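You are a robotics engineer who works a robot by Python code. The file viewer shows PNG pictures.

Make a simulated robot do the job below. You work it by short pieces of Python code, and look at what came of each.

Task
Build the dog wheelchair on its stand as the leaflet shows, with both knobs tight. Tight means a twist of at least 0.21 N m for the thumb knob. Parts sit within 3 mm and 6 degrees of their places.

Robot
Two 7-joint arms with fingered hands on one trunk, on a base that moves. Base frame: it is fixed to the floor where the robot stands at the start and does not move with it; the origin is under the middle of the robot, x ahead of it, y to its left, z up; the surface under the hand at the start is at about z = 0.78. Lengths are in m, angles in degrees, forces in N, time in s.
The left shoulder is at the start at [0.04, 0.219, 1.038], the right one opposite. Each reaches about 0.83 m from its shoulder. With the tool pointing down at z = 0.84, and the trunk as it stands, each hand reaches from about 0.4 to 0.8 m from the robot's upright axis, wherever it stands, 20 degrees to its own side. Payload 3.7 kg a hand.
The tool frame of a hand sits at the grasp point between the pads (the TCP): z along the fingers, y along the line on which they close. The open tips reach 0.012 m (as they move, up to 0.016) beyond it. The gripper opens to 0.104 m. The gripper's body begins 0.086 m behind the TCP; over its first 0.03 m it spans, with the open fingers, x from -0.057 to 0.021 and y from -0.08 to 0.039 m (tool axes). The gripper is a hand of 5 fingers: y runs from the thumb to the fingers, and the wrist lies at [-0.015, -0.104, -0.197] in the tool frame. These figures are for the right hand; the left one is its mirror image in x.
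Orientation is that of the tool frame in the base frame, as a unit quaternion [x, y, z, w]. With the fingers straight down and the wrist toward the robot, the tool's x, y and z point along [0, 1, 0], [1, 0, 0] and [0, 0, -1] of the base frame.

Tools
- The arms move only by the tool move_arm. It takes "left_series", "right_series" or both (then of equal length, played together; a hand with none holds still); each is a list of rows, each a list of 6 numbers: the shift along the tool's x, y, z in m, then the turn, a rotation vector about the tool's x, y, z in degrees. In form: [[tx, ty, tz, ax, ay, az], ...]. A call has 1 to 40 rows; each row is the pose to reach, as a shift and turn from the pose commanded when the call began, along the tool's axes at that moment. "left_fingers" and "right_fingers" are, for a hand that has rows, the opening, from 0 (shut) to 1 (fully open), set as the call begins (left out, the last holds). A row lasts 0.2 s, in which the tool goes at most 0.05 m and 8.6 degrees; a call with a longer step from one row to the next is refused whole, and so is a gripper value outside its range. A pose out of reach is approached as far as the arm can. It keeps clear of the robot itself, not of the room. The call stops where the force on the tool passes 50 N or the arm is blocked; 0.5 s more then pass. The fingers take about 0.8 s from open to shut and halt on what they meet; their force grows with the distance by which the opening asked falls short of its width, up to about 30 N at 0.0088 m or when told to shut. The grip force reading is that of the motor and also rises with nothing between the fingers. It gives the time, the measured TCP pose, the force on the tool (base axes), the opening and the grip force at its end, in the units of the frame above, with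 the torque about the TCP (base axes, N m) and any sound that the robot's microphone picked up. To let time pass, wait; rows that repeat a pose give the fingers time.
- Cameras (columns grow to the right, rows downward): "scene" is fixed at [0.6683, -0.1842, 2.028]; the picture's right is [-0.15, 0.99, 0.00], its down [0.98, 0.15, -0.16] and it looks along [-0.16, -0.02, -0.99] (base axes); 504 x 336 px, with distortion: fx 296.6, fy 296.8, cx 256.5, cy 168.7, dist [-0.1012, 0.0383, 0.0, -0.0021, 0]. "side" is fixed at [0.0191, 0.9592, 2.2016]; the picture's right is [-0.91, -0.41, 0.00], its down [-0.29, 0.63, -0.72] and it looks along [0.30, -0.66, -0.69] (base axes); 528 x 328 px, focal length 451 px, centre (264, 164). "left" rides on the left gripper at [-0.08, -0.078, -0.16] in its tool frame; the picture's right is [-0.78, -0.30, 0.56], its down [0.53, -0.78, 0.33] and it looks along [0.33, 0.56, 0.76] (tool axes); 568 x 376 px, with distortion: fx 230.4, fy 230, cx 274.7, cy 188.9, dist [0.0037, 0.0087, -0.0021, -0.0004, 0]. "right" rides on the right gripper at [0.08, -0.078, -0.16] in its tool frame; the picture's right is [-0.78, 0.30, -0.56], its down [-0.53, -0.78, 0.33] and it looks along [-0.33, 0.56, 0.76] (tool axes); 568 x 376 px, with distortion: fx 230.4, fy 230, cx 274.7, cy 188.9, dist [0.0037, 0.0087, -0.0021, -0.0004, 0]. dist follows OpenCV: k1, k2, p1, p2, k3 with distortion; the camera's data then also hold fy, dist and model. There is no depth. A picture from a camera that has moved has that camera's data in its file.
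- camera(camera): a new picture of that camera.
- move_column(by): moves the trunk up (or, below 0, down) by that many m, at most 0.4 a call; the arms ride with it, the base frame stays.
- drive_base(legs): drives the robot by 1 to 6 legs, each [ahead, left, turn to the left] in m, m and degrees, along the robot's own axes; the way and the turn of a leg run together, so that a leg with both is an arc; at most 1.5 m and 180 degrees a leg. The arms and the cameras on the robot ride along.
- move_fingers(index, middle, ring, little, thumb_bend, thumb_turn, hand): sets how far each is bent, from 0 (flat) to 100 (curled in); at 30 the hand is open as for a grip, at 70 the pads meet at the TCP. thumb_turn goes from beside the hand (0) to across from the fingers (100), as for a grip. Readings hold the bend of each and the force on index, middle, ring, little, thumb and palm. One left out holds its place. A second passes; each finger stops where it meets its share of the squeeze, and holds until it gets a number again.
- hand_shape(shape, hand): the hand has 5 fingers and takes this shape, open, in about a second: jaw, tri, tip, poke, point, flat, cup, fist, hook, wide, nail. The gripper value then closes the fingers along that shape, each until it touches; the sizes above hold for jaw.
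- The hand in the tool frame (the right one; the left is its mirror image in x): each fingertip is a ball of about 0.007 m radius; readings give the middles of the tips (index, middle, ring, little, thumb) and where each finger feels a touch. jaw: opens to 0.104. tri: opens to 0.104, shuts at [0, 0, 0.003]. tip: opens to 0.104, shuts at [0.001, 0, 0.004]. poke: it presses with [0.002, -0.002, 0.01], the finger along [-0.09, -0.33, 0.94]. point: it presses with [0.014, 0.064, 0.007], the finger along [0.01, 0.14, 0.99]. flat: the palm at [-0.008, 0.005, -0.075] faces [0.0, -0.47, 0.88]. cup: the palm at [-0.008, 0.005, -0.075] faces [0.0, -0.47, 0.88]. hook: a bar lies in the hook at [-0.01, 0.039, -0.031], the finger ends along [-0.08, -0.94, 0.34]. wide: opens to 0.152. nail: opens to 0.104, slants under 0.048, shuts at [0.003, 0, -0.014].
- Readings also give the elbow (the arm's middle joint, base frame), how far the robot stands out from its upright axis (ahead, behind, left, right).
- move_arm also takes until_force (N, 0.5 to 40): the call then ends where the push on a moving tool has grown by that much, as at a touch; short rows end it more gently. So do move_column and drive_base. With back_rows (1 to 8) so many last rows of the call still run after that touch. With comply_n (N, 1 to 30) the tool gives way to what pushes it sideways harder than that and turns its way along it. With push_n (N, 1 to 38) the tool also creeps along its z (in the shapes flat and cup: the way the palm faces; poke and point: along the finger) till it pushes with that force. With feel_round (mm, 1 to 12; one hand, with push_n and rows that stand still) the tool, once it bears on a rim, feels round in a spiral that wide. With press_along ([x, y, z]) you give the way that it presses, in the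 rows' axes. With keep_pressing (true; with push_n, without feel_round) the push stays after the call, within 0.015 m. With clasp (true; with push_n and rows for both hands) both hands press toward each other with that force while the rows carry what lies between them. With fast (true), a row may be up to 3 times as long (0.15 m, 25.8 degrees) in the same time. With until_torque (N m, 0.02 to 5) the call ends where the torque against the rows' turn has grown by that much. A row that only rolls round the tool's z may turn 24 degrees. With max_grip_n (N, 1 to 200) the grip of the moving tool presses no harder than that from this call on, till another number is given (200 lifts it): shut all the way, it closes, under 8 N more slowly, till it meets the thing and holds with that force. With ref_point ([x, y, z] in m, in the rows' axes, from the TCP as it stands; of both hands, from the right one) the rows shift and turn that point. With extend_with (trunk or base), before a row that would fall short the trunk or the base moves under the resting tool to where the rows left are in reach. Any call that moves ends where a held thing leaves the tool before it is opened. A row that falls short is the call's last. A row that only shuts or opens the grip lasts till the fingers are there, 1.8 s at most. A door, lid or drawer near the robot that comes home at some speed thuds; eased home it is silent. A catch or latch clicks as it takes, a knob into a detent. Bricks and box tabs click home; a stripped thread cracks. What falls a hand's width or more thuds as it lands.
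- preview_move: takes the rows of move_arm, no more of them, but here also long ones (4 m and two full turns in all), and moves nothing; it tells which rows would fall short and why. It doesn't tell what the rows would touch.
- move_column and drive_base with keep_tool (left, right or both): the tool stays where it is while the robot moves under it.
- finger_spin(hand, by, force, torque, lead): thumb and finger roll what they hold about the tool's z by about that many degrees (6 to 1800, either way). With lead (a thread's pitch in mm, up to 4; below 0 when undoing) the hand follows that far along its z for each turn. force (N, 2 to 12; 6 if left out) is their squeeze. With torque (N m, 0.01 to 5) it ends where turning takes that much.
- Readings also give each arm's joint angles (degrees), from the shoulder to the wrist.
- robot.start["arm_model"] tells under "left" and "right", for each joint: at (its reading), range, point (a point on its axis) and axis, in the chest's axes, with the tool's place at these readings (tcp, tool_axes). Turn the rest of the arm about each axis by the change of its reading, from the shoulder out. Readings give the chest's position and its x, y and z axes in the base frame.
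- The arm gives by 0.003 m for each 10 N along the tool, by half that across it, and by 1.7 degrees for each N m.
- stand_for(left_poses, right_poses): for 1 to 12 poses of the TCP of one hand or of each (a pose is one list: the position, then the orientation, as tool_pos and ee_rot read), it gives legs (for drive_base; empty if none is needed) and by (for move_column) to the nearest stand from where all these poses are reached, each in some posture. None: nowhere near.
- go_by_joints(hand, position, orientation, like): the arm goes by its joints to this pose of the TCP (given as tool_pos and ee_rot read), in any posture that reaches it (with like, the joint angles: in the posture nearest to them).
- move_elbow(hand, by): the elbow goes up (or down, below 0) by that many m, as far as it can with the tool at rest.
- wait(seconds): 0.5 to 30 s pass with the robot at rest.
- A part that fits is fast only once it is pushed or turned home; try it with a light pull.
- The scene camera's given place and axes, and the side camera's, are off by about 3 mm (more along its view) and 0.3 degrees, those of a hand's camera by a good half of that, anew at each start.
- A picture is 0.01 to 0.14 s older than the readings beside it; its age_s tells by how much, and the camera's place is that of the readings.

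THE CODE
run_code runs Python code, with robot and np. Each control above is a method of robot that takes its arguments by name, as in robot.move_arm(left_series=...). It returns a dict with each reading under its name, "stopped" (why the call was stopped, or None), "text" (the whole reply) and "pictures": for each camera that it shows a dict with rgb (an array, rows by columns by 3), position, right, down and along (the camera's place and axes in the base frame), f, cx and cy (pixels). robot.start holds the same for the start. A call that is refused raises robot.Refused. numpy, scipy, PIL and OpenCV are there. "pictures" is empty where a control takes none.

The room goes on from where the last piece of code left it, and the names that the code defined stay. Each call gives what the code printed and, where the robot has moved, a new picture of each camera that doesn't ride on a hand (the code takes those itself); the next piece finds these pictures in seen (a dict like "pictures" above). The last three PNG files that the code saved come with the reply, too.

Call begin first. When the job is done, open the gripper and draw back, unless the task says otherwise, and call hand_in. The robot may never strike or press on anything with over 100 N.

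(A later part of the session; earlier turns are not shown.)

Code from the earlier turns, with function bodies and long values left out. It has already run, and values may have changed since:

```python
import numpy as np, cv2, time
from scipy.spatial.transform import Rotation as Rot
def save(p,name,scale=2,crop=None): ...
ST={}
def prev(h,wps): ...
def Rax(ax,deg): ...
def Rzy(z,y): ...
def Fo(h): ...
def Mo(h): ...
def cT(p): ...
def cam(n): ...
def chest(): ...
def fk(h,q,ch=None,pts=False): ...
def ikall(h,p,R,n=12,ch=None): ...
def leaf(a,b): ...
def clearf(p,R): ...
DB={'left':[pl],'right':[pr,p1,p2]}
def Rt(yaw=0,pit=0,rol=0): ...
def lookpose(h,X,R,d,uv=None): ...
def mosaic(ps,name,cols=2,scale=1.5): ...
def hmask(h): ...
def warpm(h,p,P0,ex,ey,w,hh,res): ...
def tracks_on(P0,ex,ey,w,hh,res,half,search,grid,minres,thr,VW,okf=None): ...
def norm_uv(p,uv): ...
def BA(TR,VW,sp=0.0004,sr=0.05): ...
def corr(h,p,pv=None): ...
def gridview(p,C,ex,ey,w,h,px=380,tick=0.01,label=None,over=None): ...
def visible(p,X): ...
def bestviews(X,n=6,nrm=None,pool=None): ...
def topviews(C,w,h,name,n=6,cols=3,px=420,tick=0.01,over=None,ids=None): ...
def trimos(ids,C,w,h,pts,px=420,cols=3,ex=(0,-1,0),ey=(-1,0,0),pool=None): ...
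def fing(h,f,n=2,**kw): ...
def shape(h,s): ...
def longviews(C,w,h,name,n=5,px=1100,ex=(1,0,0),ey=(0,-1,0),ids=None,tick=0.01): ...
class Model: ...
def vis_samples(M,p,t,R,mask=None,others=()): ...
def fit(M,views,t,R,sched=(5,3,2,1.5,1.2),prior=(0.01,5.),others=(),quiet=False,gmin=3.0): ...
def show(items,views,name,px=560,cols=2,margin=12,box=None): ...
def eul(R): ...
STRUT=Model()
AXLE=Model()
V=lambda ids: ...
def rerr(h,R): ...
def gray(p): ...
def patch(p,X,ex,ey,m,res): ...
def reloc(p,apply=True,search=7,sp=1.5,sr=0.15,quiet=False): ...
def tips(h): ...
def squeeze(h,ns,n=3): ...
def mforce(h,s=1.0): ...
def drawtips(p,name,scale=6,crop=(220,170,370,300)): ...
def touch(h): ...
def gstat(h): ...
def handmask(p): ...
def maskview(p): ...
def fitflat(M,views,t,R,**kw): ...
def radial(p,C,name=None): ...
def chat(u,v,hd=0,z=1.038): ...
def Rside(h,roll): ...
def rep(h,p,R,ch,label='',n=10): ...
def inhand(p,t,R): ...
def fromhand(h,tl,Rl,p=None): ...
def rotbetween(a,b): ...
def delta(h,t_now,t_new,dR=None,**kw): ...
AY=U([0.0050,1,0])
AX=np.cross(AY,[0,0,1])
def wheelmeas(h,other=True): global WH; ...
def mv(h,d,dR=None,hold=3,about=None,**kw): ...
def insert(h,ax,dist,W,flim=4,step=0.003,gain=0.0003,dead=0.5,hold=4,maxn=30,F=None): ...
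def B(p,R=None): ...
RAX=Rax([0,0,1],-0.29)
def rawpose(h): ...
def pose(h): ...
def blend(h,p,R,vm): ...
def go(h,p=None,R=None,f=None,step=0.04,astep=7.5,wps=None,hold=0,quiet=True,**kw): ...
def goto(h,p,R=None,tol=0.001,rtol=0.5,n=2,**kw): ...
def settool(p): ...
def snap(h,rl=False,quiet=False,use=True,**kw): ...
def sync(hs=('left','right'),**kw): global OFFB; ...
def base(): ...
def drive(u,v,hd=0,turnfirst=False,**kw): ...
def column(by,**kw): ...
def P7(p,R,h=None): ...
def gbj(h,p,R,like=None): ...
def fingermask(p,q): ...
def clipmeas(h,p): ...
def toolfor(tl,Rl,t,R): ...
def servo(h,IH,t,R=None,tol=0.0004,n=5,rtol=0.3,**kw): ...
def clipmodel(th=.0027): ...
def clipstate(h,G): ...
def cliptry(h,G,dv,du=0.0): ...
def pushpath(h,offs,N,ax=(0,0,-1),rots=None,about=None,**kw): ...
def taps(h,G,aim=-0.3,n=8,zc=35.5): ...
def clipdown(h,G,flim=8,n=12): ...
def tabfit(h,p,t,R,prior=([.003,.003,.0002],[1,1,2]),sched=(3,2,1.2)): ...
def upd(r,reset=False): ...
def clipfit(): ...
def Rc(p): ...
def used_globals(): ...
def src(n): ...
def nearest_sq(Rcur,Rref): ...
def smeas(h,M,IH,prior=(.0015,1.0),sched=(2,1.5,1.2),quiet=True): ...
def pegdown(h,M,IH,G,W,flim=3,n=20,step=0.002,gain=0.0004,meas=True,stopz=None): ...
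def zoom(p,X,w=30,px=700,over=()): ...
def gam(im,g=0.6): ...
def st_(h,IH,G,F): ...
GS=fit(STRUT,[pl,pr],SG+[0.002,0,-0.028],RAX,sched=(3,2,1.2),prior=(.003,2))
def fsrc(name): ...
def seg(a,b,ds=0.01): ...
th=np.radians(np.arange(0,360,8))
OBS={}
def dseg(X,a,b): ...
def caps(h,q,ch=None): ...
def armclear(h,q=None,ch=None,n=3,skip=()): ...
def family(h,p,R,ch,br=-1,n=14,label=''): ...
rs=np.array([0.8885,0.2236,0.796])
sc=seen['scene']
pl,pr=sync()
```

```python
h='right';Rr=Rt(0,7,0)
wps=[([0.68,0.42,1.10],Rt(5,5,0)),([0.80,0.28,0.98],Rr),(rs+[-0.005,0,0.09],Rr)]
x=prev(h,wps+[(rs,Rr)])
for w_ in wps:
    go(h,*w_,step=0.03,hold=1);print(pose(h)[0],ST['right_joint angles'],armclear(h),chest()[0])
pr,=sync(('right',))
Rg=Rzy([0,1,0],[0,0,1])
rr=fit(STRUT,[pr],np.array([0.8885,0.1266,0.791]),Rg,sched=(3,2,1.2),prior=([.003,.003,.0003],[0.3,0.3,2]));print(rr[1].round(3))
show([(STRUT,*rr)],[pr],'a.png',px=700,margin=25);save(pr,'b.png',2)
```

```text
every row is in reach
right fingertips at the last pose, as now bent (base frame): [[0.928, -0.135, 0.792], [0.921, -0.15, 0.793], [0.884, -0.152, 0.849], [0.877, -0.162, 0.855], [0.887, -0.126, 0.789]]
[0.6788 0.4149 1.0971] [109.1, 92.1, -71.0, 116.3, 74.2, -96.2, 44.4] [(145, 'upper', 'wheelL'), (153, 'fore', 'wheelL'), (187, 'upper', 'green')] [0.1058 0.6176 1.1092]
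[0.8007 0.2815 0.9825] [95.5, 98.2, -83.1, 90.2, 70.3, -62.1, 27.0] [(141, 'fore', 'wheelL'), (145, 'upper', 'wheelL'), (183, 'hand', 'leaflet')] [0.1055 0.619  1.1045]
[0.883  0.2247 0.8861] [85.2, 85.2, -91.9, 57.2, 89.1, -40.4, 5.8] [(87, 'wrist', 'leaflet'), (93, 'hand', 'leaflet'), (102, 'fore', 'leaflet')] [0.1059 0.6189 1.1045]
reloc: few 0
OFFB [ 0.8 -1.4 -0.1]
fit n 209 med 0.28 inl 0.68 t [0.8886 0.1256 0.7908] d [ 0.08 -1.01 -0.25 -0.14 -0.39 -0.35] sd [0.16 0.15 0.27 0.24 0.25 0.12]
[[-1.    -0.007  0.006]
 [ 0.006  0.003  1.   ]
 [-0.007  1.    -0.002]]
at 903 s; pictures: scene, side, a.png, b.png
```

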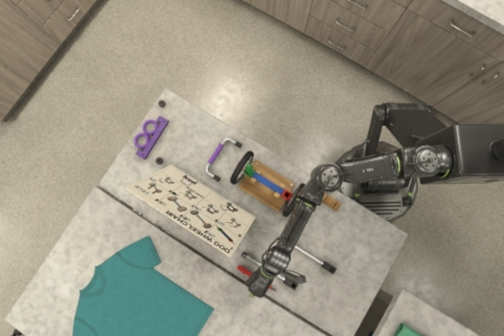

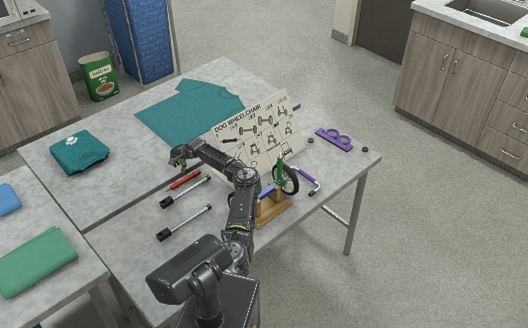

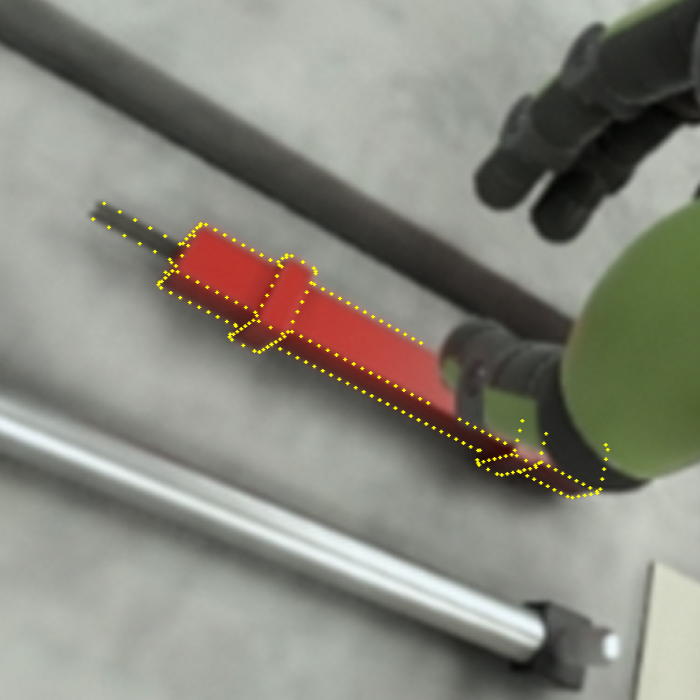

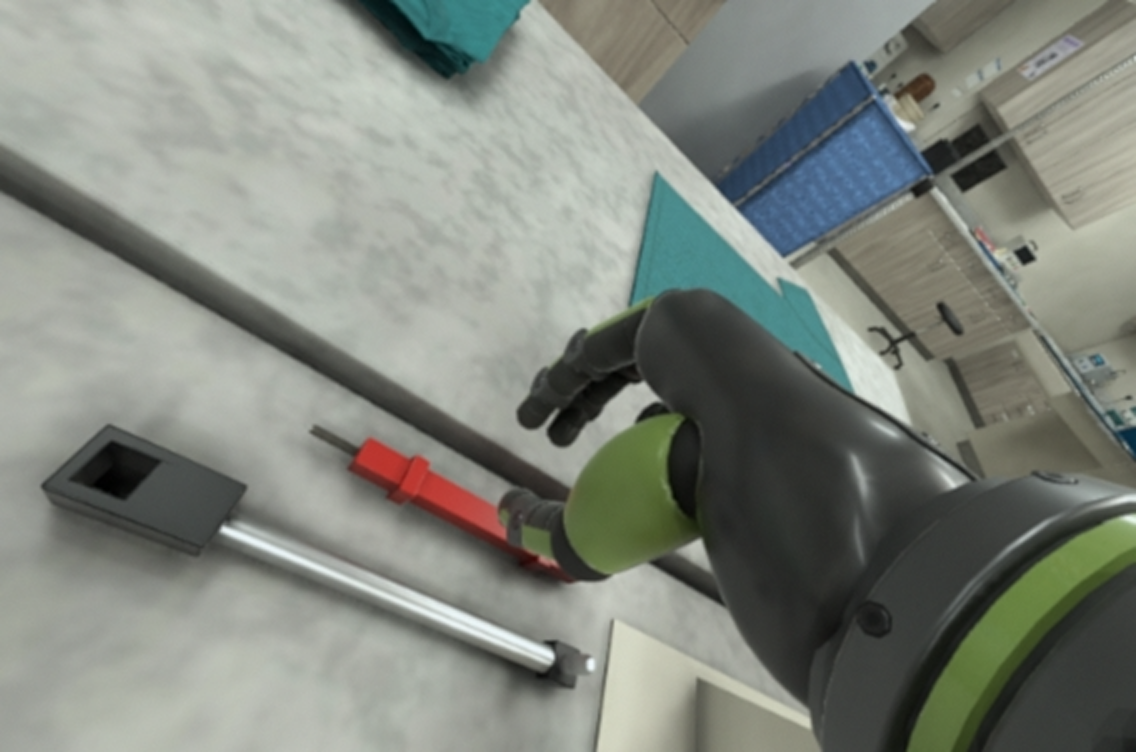

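```python
c_=rr[0]+rr[1]@[0,0,0.098];rs=np.array([c_[0],c_[1],0.7925])-Rr@[0,-0.0005,0.0035];print(rs)
goto(h,rs+[0,0,0.025],Rr,step=0.012);print(armclear(h))
a=snap(h,True);r2=fit(STRUT,[a],*rr,sched=(2,1.2),prior=([.002,.002,.0003],[0.3,0.3,1]))
d=rs+(r2[0]+r2[1]@[0,0,0.098]-c_)*[1,1,0]-a['tool'][0];print(d*1e3)
F=mv(h,d,hold=3,until_force=3);print(F,pose(h)[0],armclear(h))
a=snap(h,True);r2=fit(STRUT,[a],*rr,sched=(2,1.2),prior=([.002,.002,.0015],[0.3,0.3,1]));print(inhand(a,*r2)[0]*1e3)
show([(STRUT,*r2)],[a],'a.png',px=700,margin=15)
```

```text
[0.8893 0.2236 0.796 ]
right at [0.8897 0.2232 0.8209] err [ 0.4 -0.4 -0.2] [ 0.  -0.1 -0.1] F [ 0.   0.2 -0.3] gap 0.0258 q [75, 81, -94, 50, 100, -29, 1]
[(72, 'fore', 'wheelL'), (78, 'wrist', 'leaflet'), (80, 'fore', 'leaflet')]
reloc: few 0
fit n 162 med 0.41 inl 0.55 t [0.8889 0.1258 0.7904] d [ 0.34  0.24 -0.34 -0.32 -0.37 -0.14] sd [0.17 0.14 0.26 0.21 0.26 0.12]
[  0.7072  -0.009  -24.7322]
[ 0.1776 -0.3485 -0.09  ] [0.8901 0.2237 0.7965] [(61, 'fore', 'wheelL'), (79, 'fore', 'leaflet'), (80, 'wrist', 'leaflet')]
reloc: few 0
fit n 140 med 0.36 inl 0.66 t [0.8898 0.1241 0.7895] d [ 1.21 -1.48 -1.28 -0.44 -0.21 -0.31] sd [0.22 0.17 0.46 0.22 0.26 0.14]
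[-99.7588  -1.2976   8.71  ]
at 908 s; pictures: scene, side, a.png
```

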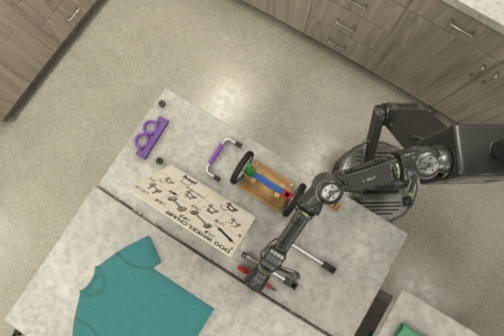

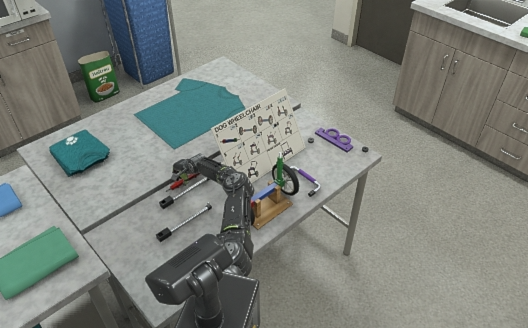

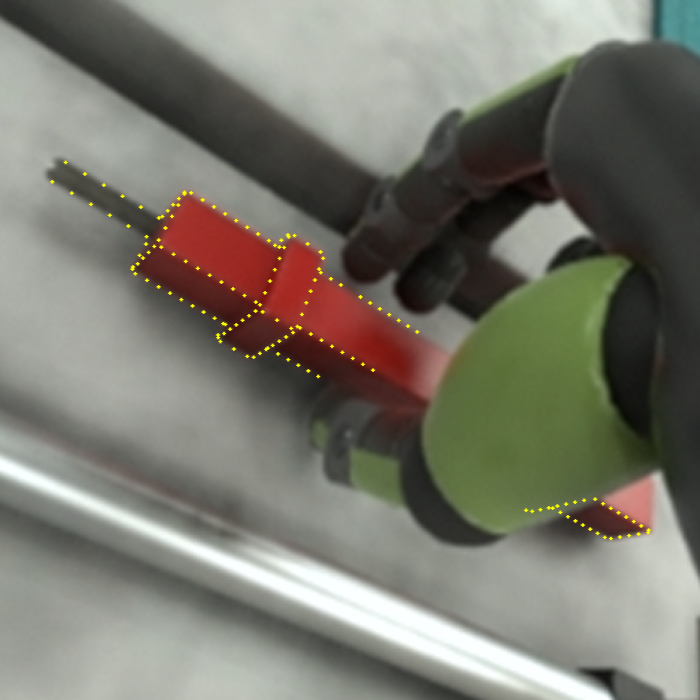

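```python
for i in range(4):
    F=mv(h,[0,0,-0.001],hold=4);print(pose(h)[0],F.round(1),ST['right_finger forces'])
    if F[2]>0.7: mv(h,[0,0,0.0008],hold=2);break
a=snap(h);r2=fit(STRUT,[a],*r2,sched=(2,1.2),prior=([.002,.002,.0015],[0.3,0.3,1]));print(inhand(a,*r2)[0]*1e3)
squeeze(h,[4],5);squeeze(h,[9,16],3)
a=snap(h)
r2=fit(STRUT,[a],*r2,sched=(3,2,1.2),prior=([.002,.002,.001],[1,2,2]));SH=inhand(a,*r2);print(SH[0]*1e3,SH[1].round(3))
mv(h,[0,0,0.012],hold=1);gstat(h)
F=mv(h,[-0.003,0,0.03],hold=4,step=0.008);gstat(h);print(F)
b_=snap(h)
g3=fit(STRUT,[b_],*fromhand(h,*SH,p=b_),sched=(3,2,1.2),prior=(.002,3));print(g3[1].round(3));SH=inhand(b_,*g3);print(SH[0]*1e3)
show([(STRUT,*g3)],[b_],'a.png',px=700,margin=15)
```

```text
[0.8904 0.2241 0.7963] [ 0.1 -0.2  0.1] [0.1, 0.0, 0.0, 0.1, 0.0, 0.0]
[0.8906 0.2241 0.7952] [-0.2  0.1  0.2] [0.0, 0.0, 0.1, 0.0, 0.1, 0.0]
[0.8908 0.224  0.7944] [-0.3  0.3  1.8] [0.1, 0.0, 0.1, 0.1, 2.4, 0.0]
fit n 146 med 0.36 inl 0.68 t [0.8891 0.1242 0.7886] d [-0.74  0.07 -0.89 -0.1  -0.21 -0.03] sd [0.21 0.17 0.42 0.21 0.26 0.13]
[-100.5996   -1.648     5.7014]
right t 914.3 z 0.7948 gap 0.0101 ff [2.6, 2.6, 0.0, 0.0, 5.3] tips [[9, 13, 4], [-8, 13, 4], [0, -15, 4]] touch [[9.6, 6.6, 3.5], [-7.8, 7.2, 4.2], [0.8, -10.6, 5.1]] F [ 0.8 -0.   0.2] M [-0.01  0.01 -0.02] 
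right t 915.0 z 0.7948 gap 0.0099 ff [4.2, 4.5, 0.0, 0.0, 9.0] tips [[9, 12, 4], [-9, 12, 4], [0, -15, 3]] touch [[8.5, 6.9, 4.3], [-9.5, 7.2, 2.9], [-0.5, -9.0, 3.7]] F [-0.2  0.2 -0.4] M [ 0.    0.02 -0.03] 
right t 915.7 z 0.7948 gap 0.0101 ff [8.1, 7.1, 0.0, 0.1, 15.4] tips [[9, 12, 4], [-9, 12, 4], [0, -15, 3]] touch [[8.8, 8.0, 3.1], [-8.9, 6.5, 2.7], [0.0, -8.6, 3.3]] F [ 0.2 -0.4  1.1] M [-0.03  0.02 -0.02] 
fit n 99 med 0.37 inl 0.63 t [0.8911 0.1245 0.7896] d [ 2.    0.37  1.07 -0.96 -0.61  0.8 ] sd [0.25 0.31 0.53 0.37 0.69 0.22]
[-100.3935   -0.6425    4.6464] [[-0.006  0.031  1.   ]
 [-0.995  0.1   -0.009]
 [-0.1   -0.994  0.03 ]]
right t 916.6 z 0.8064 gap 0.0097 ff [8.0, 7.0, 0.0, 0.0, 14.9] tips [[9, 12, 4], [-9, 12, 4], [0, -15, 3]] touch [[8.5, 6.5, 4.1], [-8.8, 6.5, 3.5], [0.5, -8.8, 4.7]] F [-0.   0.1 -1. ] M [ 0.02 -0.    0.  ] 
right t 918.3 z 0.836 gap 0.0097 ff [8.1, 7.0, 0.0, 0.1, 15.0] tips [[9, 12, 4], [-9, 12, 4], [0, -15, 3]] touch [[8.8, 5.8, 4.7], [-8.9, 6.3, 3.3], [-0.3, -9.7, 4.4]] F [ 0.7 -0.3 -0.3] M [ 0.04 -0.01  0.03] 
[-0.3323 -0.0083 -0.93  ]
fit n 83 med 0.3 inl 0.66 t [0.8882 0.1229 0.8291] d [ 0.55 -0.62 -0.89 -0.16 -0.16 -0.07] sd [0.27 0.28 0.59 0.38 0.8  0.23]
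[[-1.    -0.028  0.   ]
 [-0.     0.031  1.   ]
 [-0.028  0.999 -0.031]]
[-101.0292   -0.2004    5.5924]
at 918 s; pictures: scene, side, a.png
```

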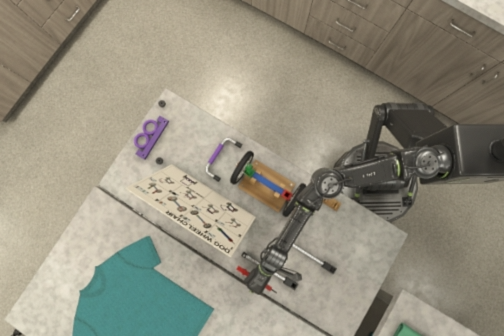

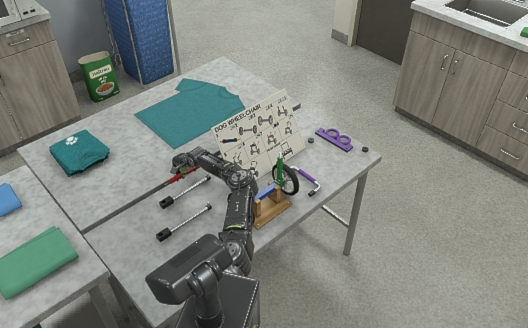

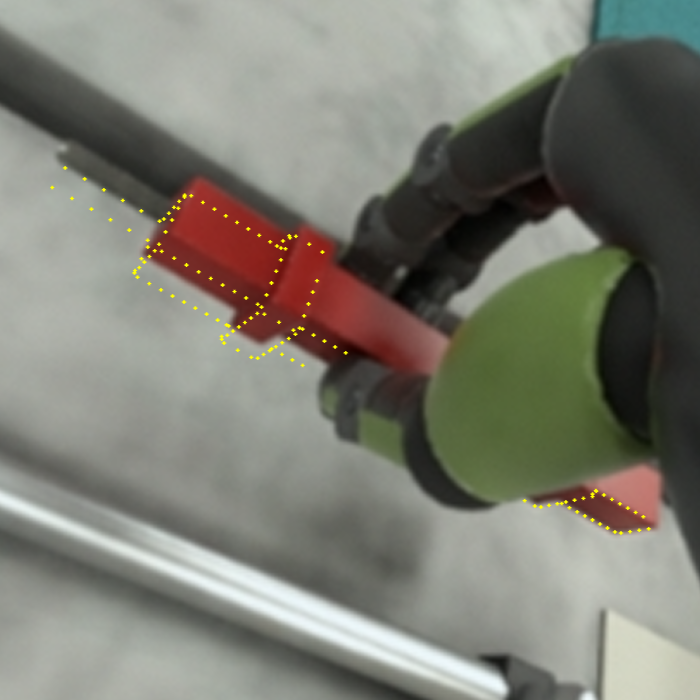

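```python
t_,R_=fromhand(h,np.array([-0.099,-0.001,0.0035]),SH[1],p=b_)
g3=fit(STRUT,[b_],t_,R_,sched=(6,4,3,2,1.2),prior=(.002,3));print(g3[1].round(3));SH=inhand(b_,*g3);print(SH[0]*1e3,SH[1].round(3),(SH[0]+SH[1]@[0,0,0.1])*1e3)
show([(STRUT,*g3)],[b_],'a.png',px=700,margin=15)
```

```text
fit n 127 med 0.27 inl 0.76 t [0.8875 0.1239 0.8299] d [ 0.35 -1.04 -1.23  2.47 -2.35 -0.59] sd [0.25 0.2  0.54 0.28 0.45 0.16]
[[-0.997 -0.069  0.011]
 [ 0.012 -0.012  1.   ]
 [-0.069  0.998  0.012]]
[-100.052    -0.7953    4.7649] [[ 0.008 -0.009  1.   ]
 [-0.998  0.057  0.008]
 [-0.057 -0.998 -0.009]] [-0.0332 -0.0021  3.9148]
at 918 s; pictures: a.png
```

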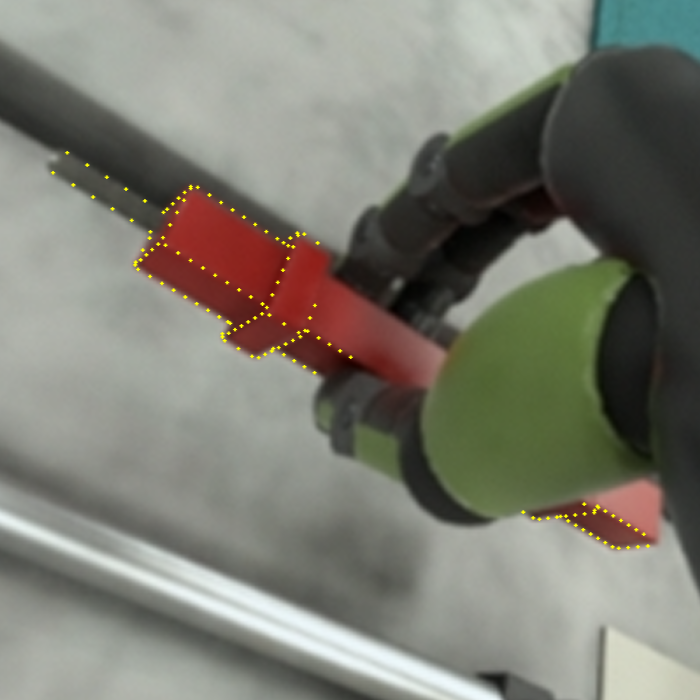

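```python
wps=[([0.87,0.24,0.92],None),([0.78,0.30,1.02],None),([0.62,0.45,1.12],Rt(10,5,10)),B([0.43,-0.22,1.15],Rt(-20,0,10))]
for w_ in wps:
    go(h,*w_,step=0.03);print(pose(h)[0],armclear(h,n=1))
gstat(h)
drive(-0.05,0.62,32);drive(-0.06,0.17,0,turnfirst=True)
column(-0.06)
gstat(h);print(pose('right')[0],pose('left')[0],chest()[0],armclear('right'),armclear('left'))
pl,pr=sync();mosaic([pl,pr],'a.png',2,1.25)
```

```text
[0.8714 0.2403 0.9185] [(106, 'wrist', 'leaflet')]
[0.7803 0.2985 1.0214] [(153, 'upper', 'wheelL')]
[0.6196 0.4491 1.1204] [(146, 'upper', 'wheelL')]
[0.5862 0.6634 1.1499] [(243, 'upper', 'wheelL')]
right t 925.8 z 1.1499 gap 0.0092 ff [8.1, 7.3, 0.1, 0.0, 15.3] tips [[9, 11, 4], [-9, 13, 4], [-1, -13, 3]] touch [[9.3, 6.2, 2.7], [-7.4, 8.3, 3.3], [-0.5, -8.3, 2.9]] F [-1.5  0.6 -0.7] M [0.01 0.   0.  ] 
base [-0.0511  0.6161 32.2   ] 
base [-0.0569  0.1725  0.    ] 
chest z 1.0457 
right t 933.6 z 1.0912 gap 0.0092 ff [8.7, 7.6, 0.0, 0.0, 16.3] tips [[9, 11, 4], [-7, 12, 4], [1, -13, 3]] touch [[9.4, 6.8, 4.1], [-7.6, 6.9, 3.1], [0.3, -9.4, 2.4]] F [ 0.7 -0.8 -2.2] M [-0.03 -0.01  0.  ] 
[ 0.3745 -0.0487  1.0912] [0.3624 0.4956 1.0906] [-0.0568  0.171   1.0457] [(249, 'hand', 'green'), (271, 'wrist', 'green'), (288, 'cam', 'green')] [(380, 'upper', 'table'), (388, 'fore', 'table'), (420, 'hand', 'table')]
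reloc left n 34 med 0.19 dx [ 0.17  0.88 -0.15  0.   -0.03 -0.01]
reloc right n 233 med 0.08 dx [-1.31  1.39 -0.21 -0.04  0.06  0.05]
OFFB [ 0.4 -0.5 -0.2]
at 934 s; pictures: scene, side, a.png
```

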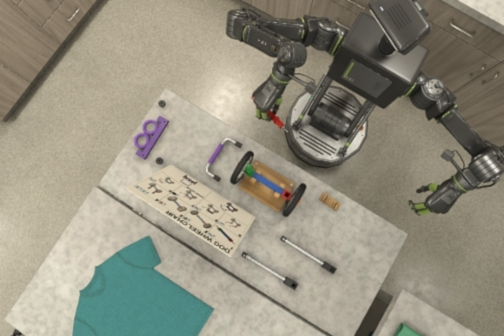

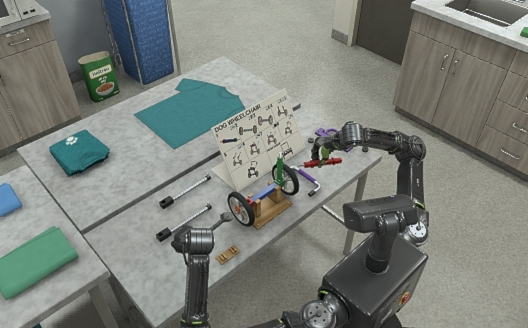

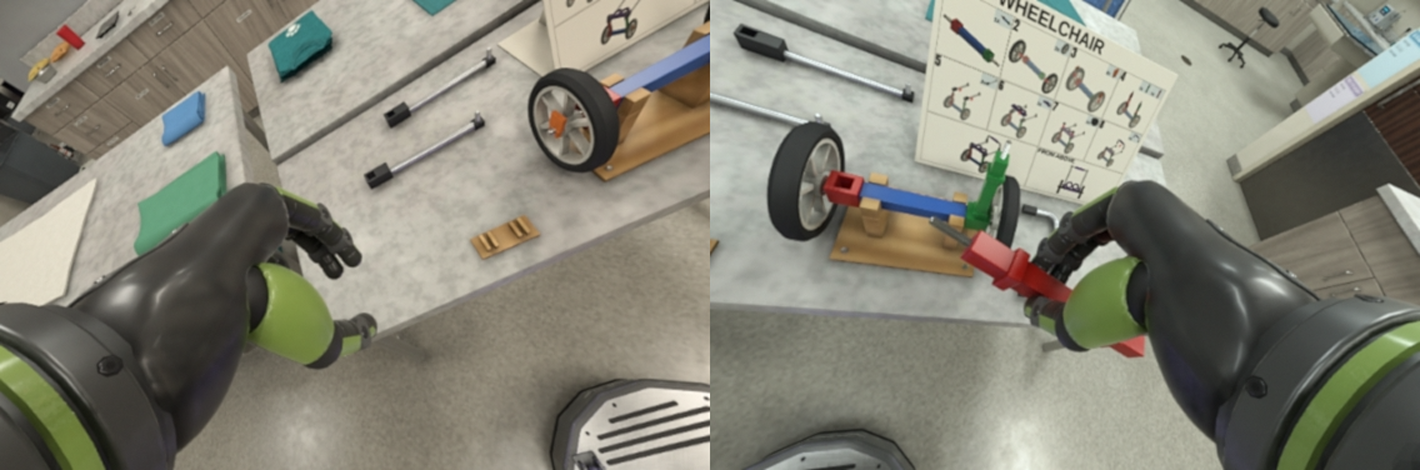

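```python
ax=fit(AXLE,[pl,pr],np.array([0.5467,0.0585,0.8668]),RAX,sched=(3,2,1.2),prior=([.002,.002,.0005],[0.3,1,0.5]),others=[(STRUT,*GS)]);print(eul(ax[1]))
SR=ax[0]+ax[1]@[0,0.085,0.0155];print(SR)
Rs=nearest_sq(Rt(0,0,90)@SH[1],RAX)
tp,tR=toolfor(*SH,SR+[0,0,0.135],Rs);print(tp,tR.round(3))
wps=[([0.44,0.02,1.14],Rt(-10,0,40)),([0.50,0.13,1.13],tR),(tp,tR)]
x=prev(h,wps+[(tp-[0,0,0.165],tR)])
go(h,wps=wps,step=0.025,astep=6,hold=1);gstat(h);print(ST['right_joint angles'],armclear(h))
wl=[([0.43,0.36,1.02],Rt(0,15,-5)),([0.45,0.28,0.95],Rt(-5,25,0))]
go('left',wps=wl,step=0.025,hold=1)
pl=snap('left',True);pr=snap('right',True)
mosaic([pl,pr],'a.png',2,1.25)
sc=cam('scene');
print(sc.keys())
save(sc,'b.png',6,(200,130,330,230))
```

```text
fit n 244 med 0.31 inl 0.72 t [0.5457 0.0588 0.8669] d [-0.98  0.33  0.14  0.21  0.3  -0.26] sd [0.21 0.09 0.3  0.2  0.46 0.13]
[-0.55  0.3   0.21]
[0.5466 0.1438 0.8827]
[0.5464 0.1399 1.1179] [[-0.007  0.998  0.062]
 [ 0.009 -0.062  0.998]
 [ 1.     0.008 -0.009]]
every row is in reach
right fingertips at the last pose, as now bent (base frame): [[0.57, -0.083, 0.96], [0.571, -0.084, 0.944], [0.527, -0.139, 0.927], [0.523, -0.143, 0.915], [0.547, -0.073, 0.952]]
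right t 938.2 z 1.1163 gap 0.0092 ff [8.6, 7.7, 0.0, 0.0, 16.2] tips [[9, 11, 4], [-7, 12, 4], [1, -13, 3]] touch [[9.3, 7.4, 4.5], [-7.0, 7.3, 3.1], [1.0, -8.9, 2.9]] F [ 0.8  0.1 -0.7] M [ 0.01  0.01 -0.02] 
[75.4, 39.5, -57.6, 92.7, 83.1, -23.2, 85.4] [(40, 'hand', 'green'), (49, 'wrist', 'green'), (73, 'fore', 'green')]
reloc left n 69 med 0.1 dx [-0.97 -0.17  0.17 -0.03  0.    0.01]
reloc right n 46 med 0.1 dx [-0.05  1.68 -0.37 -0.    0.01  0.01]
dict_keys(['position', 'right', 'down', 'along', 'f', 'cx', 'cy', 'fy', 'dist', 'model', 'age_s', 'rgb', 'T'])
at 942 s; pictures: scene, side, a.png, b.png
```

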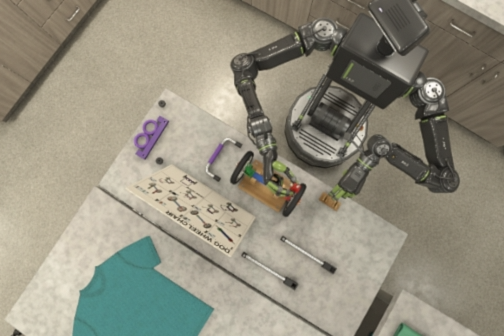

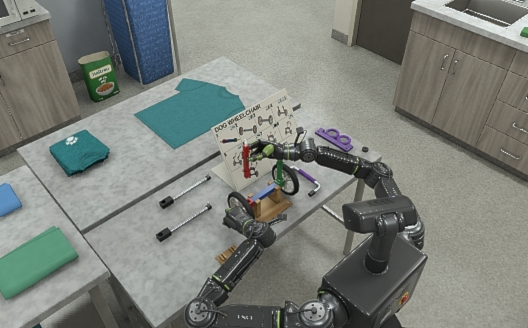

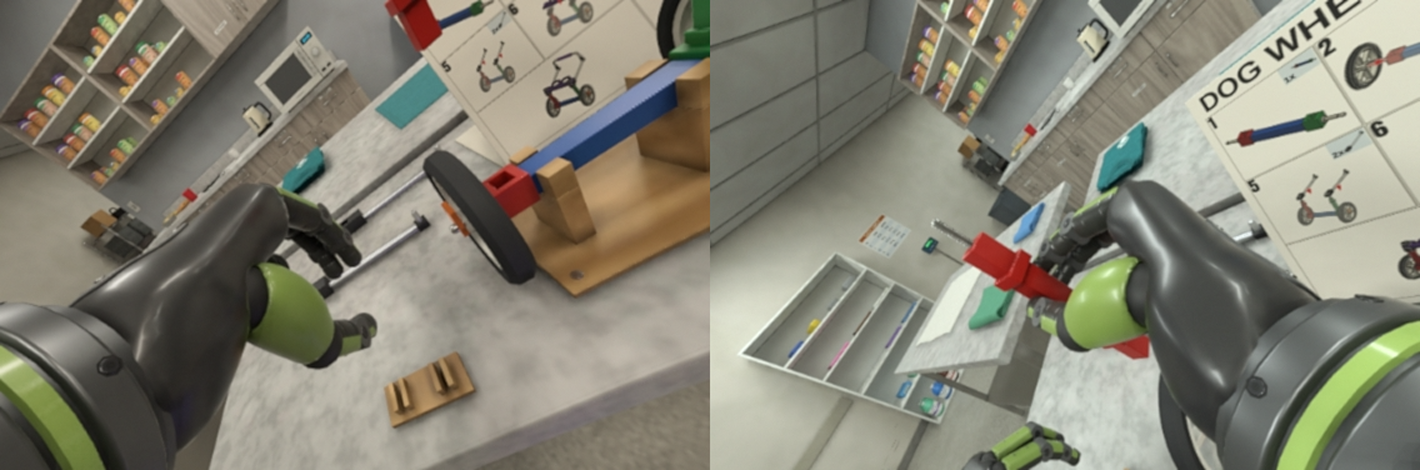

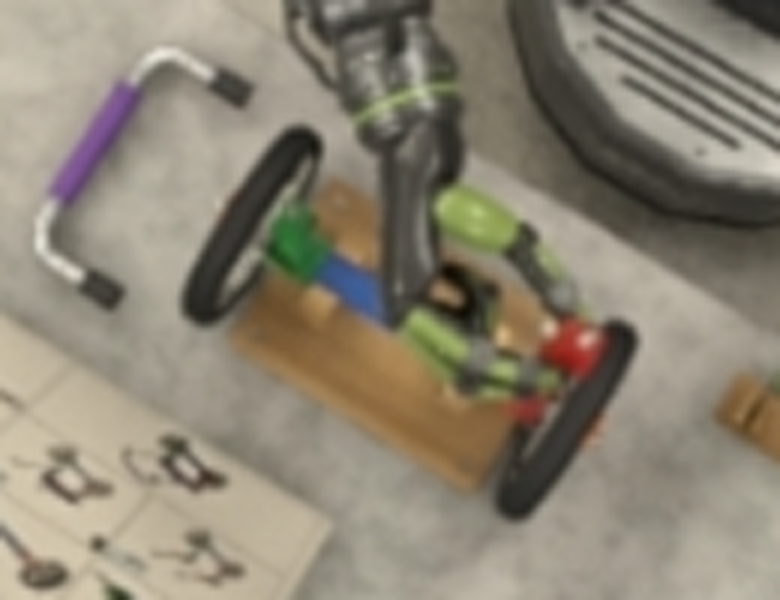

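```python
pl0=pl
go(h,tp-[0,0,0.10],tR,step=0.01,until_force=4,hold=2);print(armclear(h))
g3,pr,q=smeas(h,STRUT,SH,prior=(.002,3),sched=(4,3,2,1.2),quiet=False);SH=inhand(pr,*g3);print(eul(g3[1]),SH[0]*1e3)
ax=fit(AXLE,[pl0,q,pr],ax[0],ax[1],sched=(2,1.2),prior=([.002,.002,.0005],[0.3,1,0.5]),others=[(STRUT,*GS),(STRUT,*g3)]);print(eul(ax[1]))
SR=ax[0]+ax[1]@[0,0.085,0.0155];print(SR)
show([(STRUT,*g3),(AXLE,*ax)],[pr,q],'a.png',px=700,margin=35)
mosaic([gridview(x,SR,-AY,-AX,0.05,0.05,480,0.005) for x in(pl0,q,pr)],'b.png',3,1)
```

```text
[(9, 'hand', 'green'), (26, 'wrist', 'green'), (54, 'wrist', 'wheelR')]
fit n 266 med 0.4 inl 0.62 t [0.5493 0.1443 0.9176] d [ 2.6   0.34 -0.27  0.09 -1.63 -4.  ] sd [0.14 0.09 0.08 0.07 0.07 0.35]
[175.64   1.75  -0.11] [-100.3418    1.7829    5.2651]
fit n 228 med 0.28 inl 0.7 t [0.5465 0.0586 0.8666] d [ 0.75 -0.19 -0.29  0.22 -0.57  0.81] sd [0.26 0.12 0.16 0.08 0.33 0.11]
[ 0.26 -0.27  0.43]
[0.546  0.1435 0.8828]
at 947 s; pictures: scene, side, a.png, b.png
```

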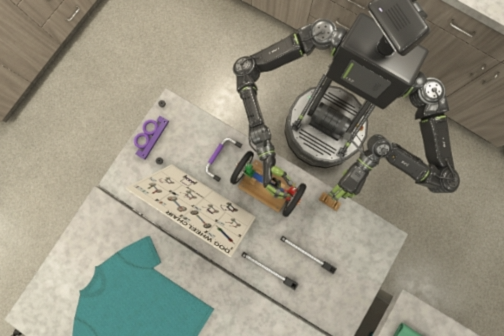

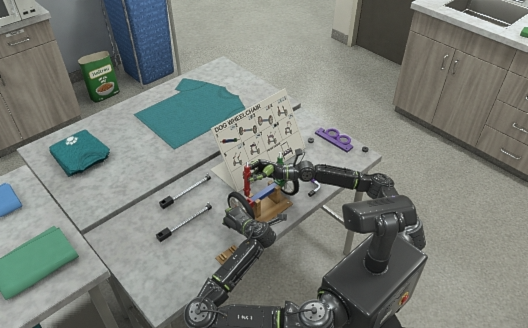

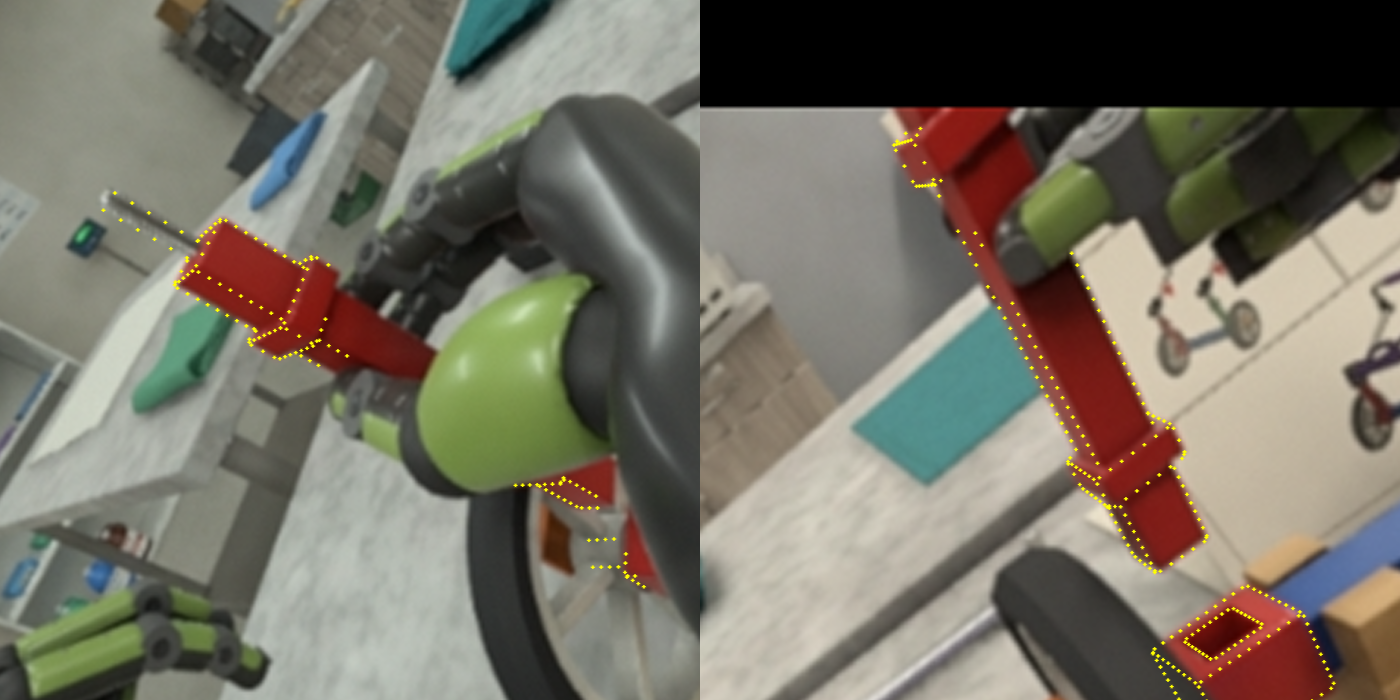

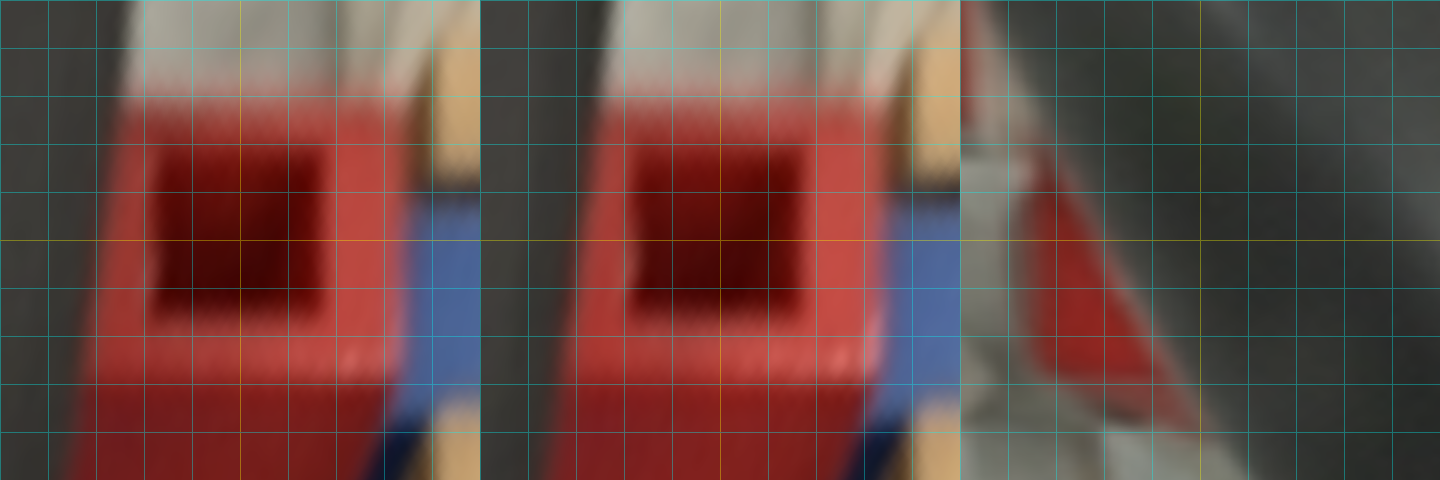

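```python
SR=SR+[0.0007,0.0002,0]
Rs=Rax([0,0,1],179.6)
for i in range(4):
    e=SR+[0,0,0.004]-g3[0];print((e*1e3).round(1),eul(g3[1]))
    dR=Rs@g3[1].T;an=np.linalg.norm(Rot.from_matrix(dR).as_rotvec())
    if np.linalg.norm(e[:2])<0.0005 and abs(e[2])<0.0015 and an<0.012: break
    delta(h,g3[0],SR+[0,0,0.004],dR if an>0.008 else None,hold=2,step=0.006)
    g3,pr,q=smeas(h,STRUT,SH,prior=(.0015,2))
print(((SR-g3[0])*1e3).round(1),eul(g3[1]));SH=inhand(pr,*g3)
W=mforce(h,0.6);print(W,Mo(h))
show([(STRUT,*g3)],[pr,q],'a.png',px=700,margin=15)
sc=cam('scene');save(sc,'b.png',6,(200,130,330,230))
```

```text
[ -2.6  -0.6 -30.8] [175.64   1.75  -0.11]
[ 1.9 -0.9  0.7] [-177.52   -0.38   -1.03]
[-0.1  0.8  0.4] [176.91  -0.31   0.96]
[-4.6 -2.7 -0.8] [-178.89    2.2    -2.16]
[ 3.8  3.1 -3.6] [175.31  -1.22   2.35]
[ 0.0107 -0.1038 -0.39  ] [-0.0092 -0.0038  0.04  ]
at 952 s; pictures: scene, side, a.png, b.png
```

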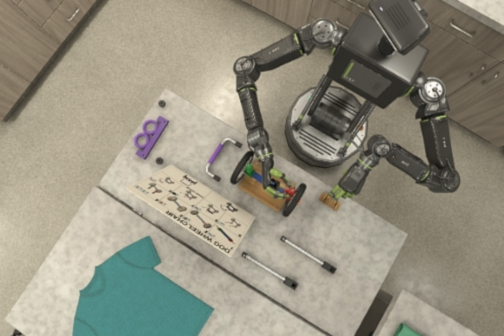

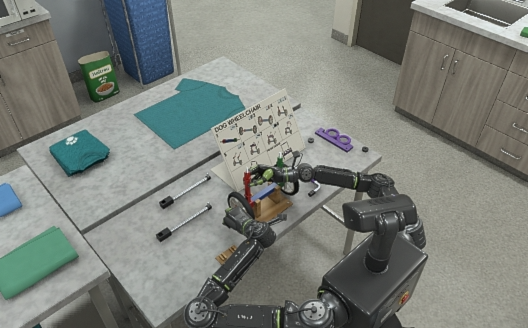

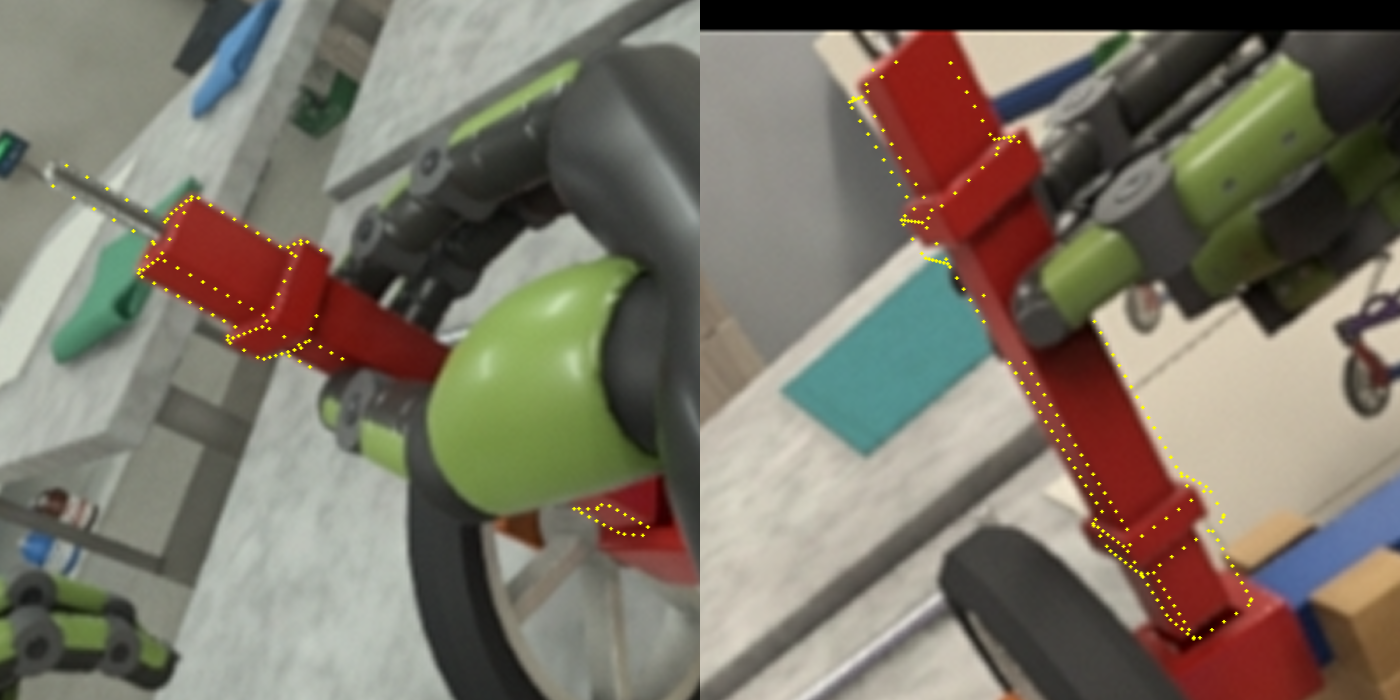

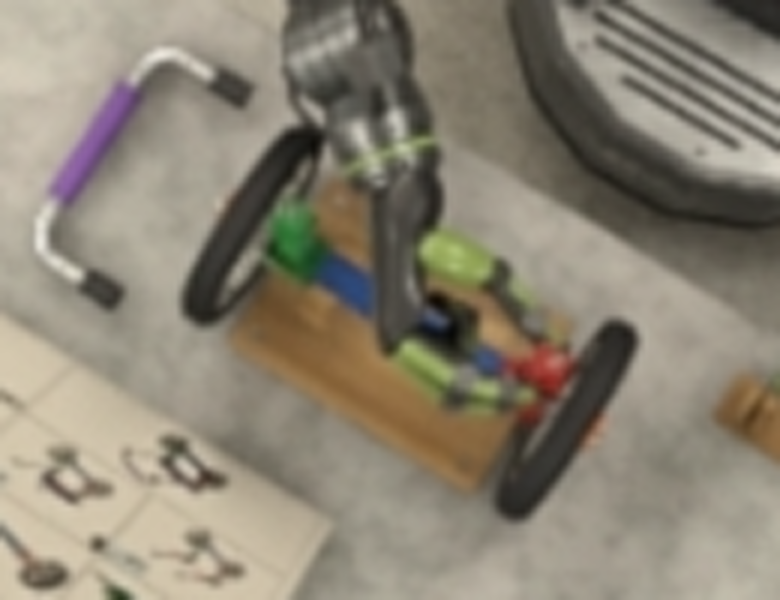

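```python
print(pr['dx'],q['dx'])
pr=snap('right',True);pl=snap('left',True);q=dict(pl);fingermask(q,pr)
print(pr['tool'][0],pr['tool0'][0] if 'tool0' in pr else None,pose(h)[0],eul(pr['tool'][1]))
g3=fit(STRUT,[pr,q],SR+[0,0,0.005],Rs,sched=(6,4,3,2,1.2),prior=(.004,3));print(eul(g3[1]),(g3[0]-SR)*1e3,inhand(pr,*g3)[0]*1e3)
show([(STRUT,*g3)],[pr,q],'a.png',px=700,margin=15)
```

```text
[-0.3695  1.3767  1.2195  0.021  -0.0211  0.0283] [-0.8788  0.0843  0.3864 -0.0336  0.0221  0.0034]
reloc right n 26 med 0.09 dx [-0.33  1.34  1.24  0.02 -0.02  0.02]
reloc left n 32 med 0.18 dx [-0.86  0.14  0.35 -0.04  0.02 -0.  ]
[0.5457 0.1398 0.9871] [0.546  0.1384 0.9857] [0.5461 0.1396 0.9869] [  41.69  -86.2  -132.75]
fit n 292 med 0.4 inl 0.55 t [0.5456 0.1442 0.8876] d [-1.07  0.49 -0.15  0.17 -0.06 -0.16] sd [0.15 0.09 0.08 0.05 0.07 0.31]
[179.44   0.05  -0.17] [-1.065   0.4944  4.852 ] [-99.0362   4.7403   8.901 ]
at 952 s; pictures: a.png
```

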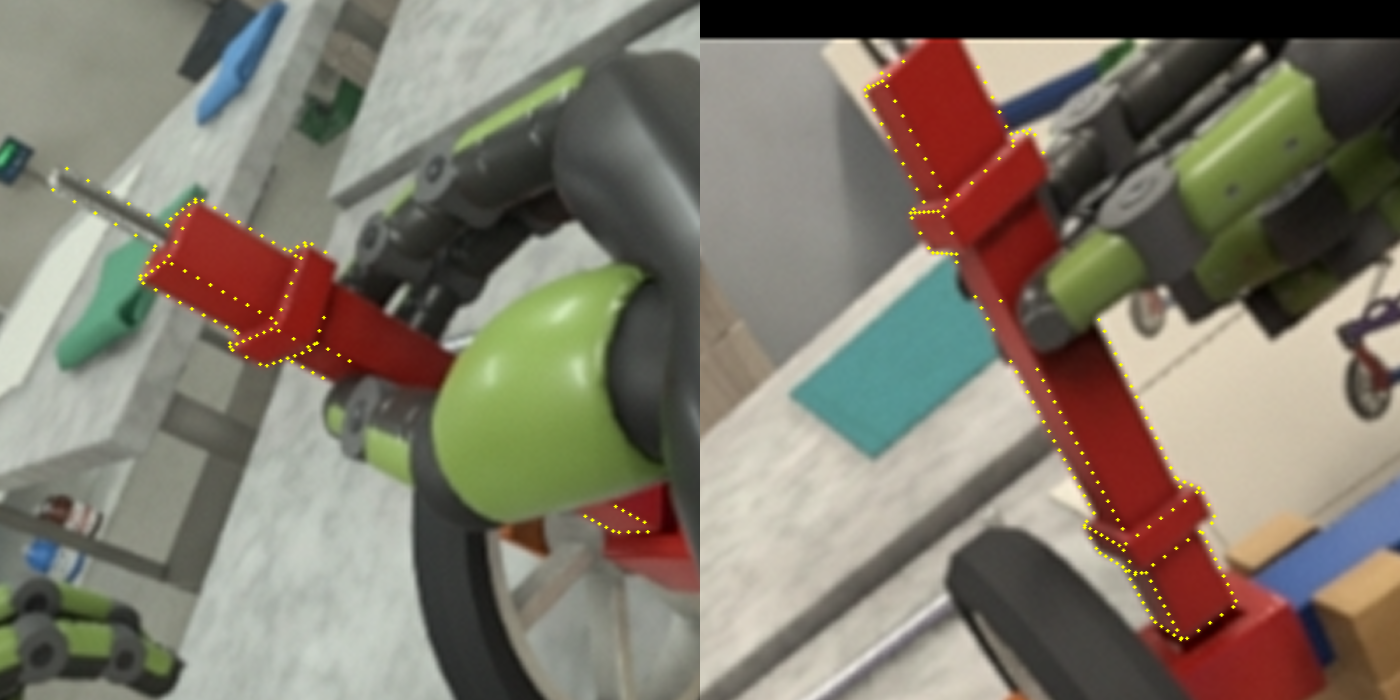

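```python
L=DB['right'][-7:]
ims=[]
for x in L:
    im=cv2.resize(x['rgb'][150:290,165:375],None,fx=2.2,fy=2.2,interpolation=cv2.INTER_CUBIC);ims.append(im);print(x['tool'][0],None if x['dx'] is None else x['dx'].round(2),x['age_s'])
mosaic(ims,'a.png',3,1)
gstat(h)
```

```text
[0.5477 0.1393 1.1173] [-0.05  1.68 -0.37 -0.    0.01  0.01] 0.025
[0.5462 0.1401 1.018 ] [ 0.89  0.59  1.4   0.05 -0.04 -0.01] 0.019
[0.5463 0.1379 0.9862] [ 0.55  1.49  1.27  0.04 -0.04  0.03] 0.039
[0.5479 0.1393 0.9869] [-0.86 -0.09 -0.    0.01  0.02 -0.  ] 0.041
[0.5477 0.1385 0.9874] [ 0.16  0.56  0.37  0.07  0.01 -0.01] 0.042
[0.5457 0.1397 0.987 ] [-0.37  1.38  1.22  0.02 -0.02  0.03] 0.027
[0.5457 0.1398 0.9871] [-0.33  1.34  1.24  0.02 -0.02  0.02] 0.028
right t 951.9 z 0.9869 gap 0.0083 ff [8.9, 7.1, 0.0, 0.0, 16.1] tips [[10, 10, 4], [-8, 12, 4], [0, -14, 3]] touch [[9.0, 7.5, 2.4], [-8.2, 7.9, 4.2], [0.3, -8.0, 4.4]] F [ 0.4 -0.3 -0.3] M [-0.01 -0.    0.04]
at 952 s; pictures: a.png
```

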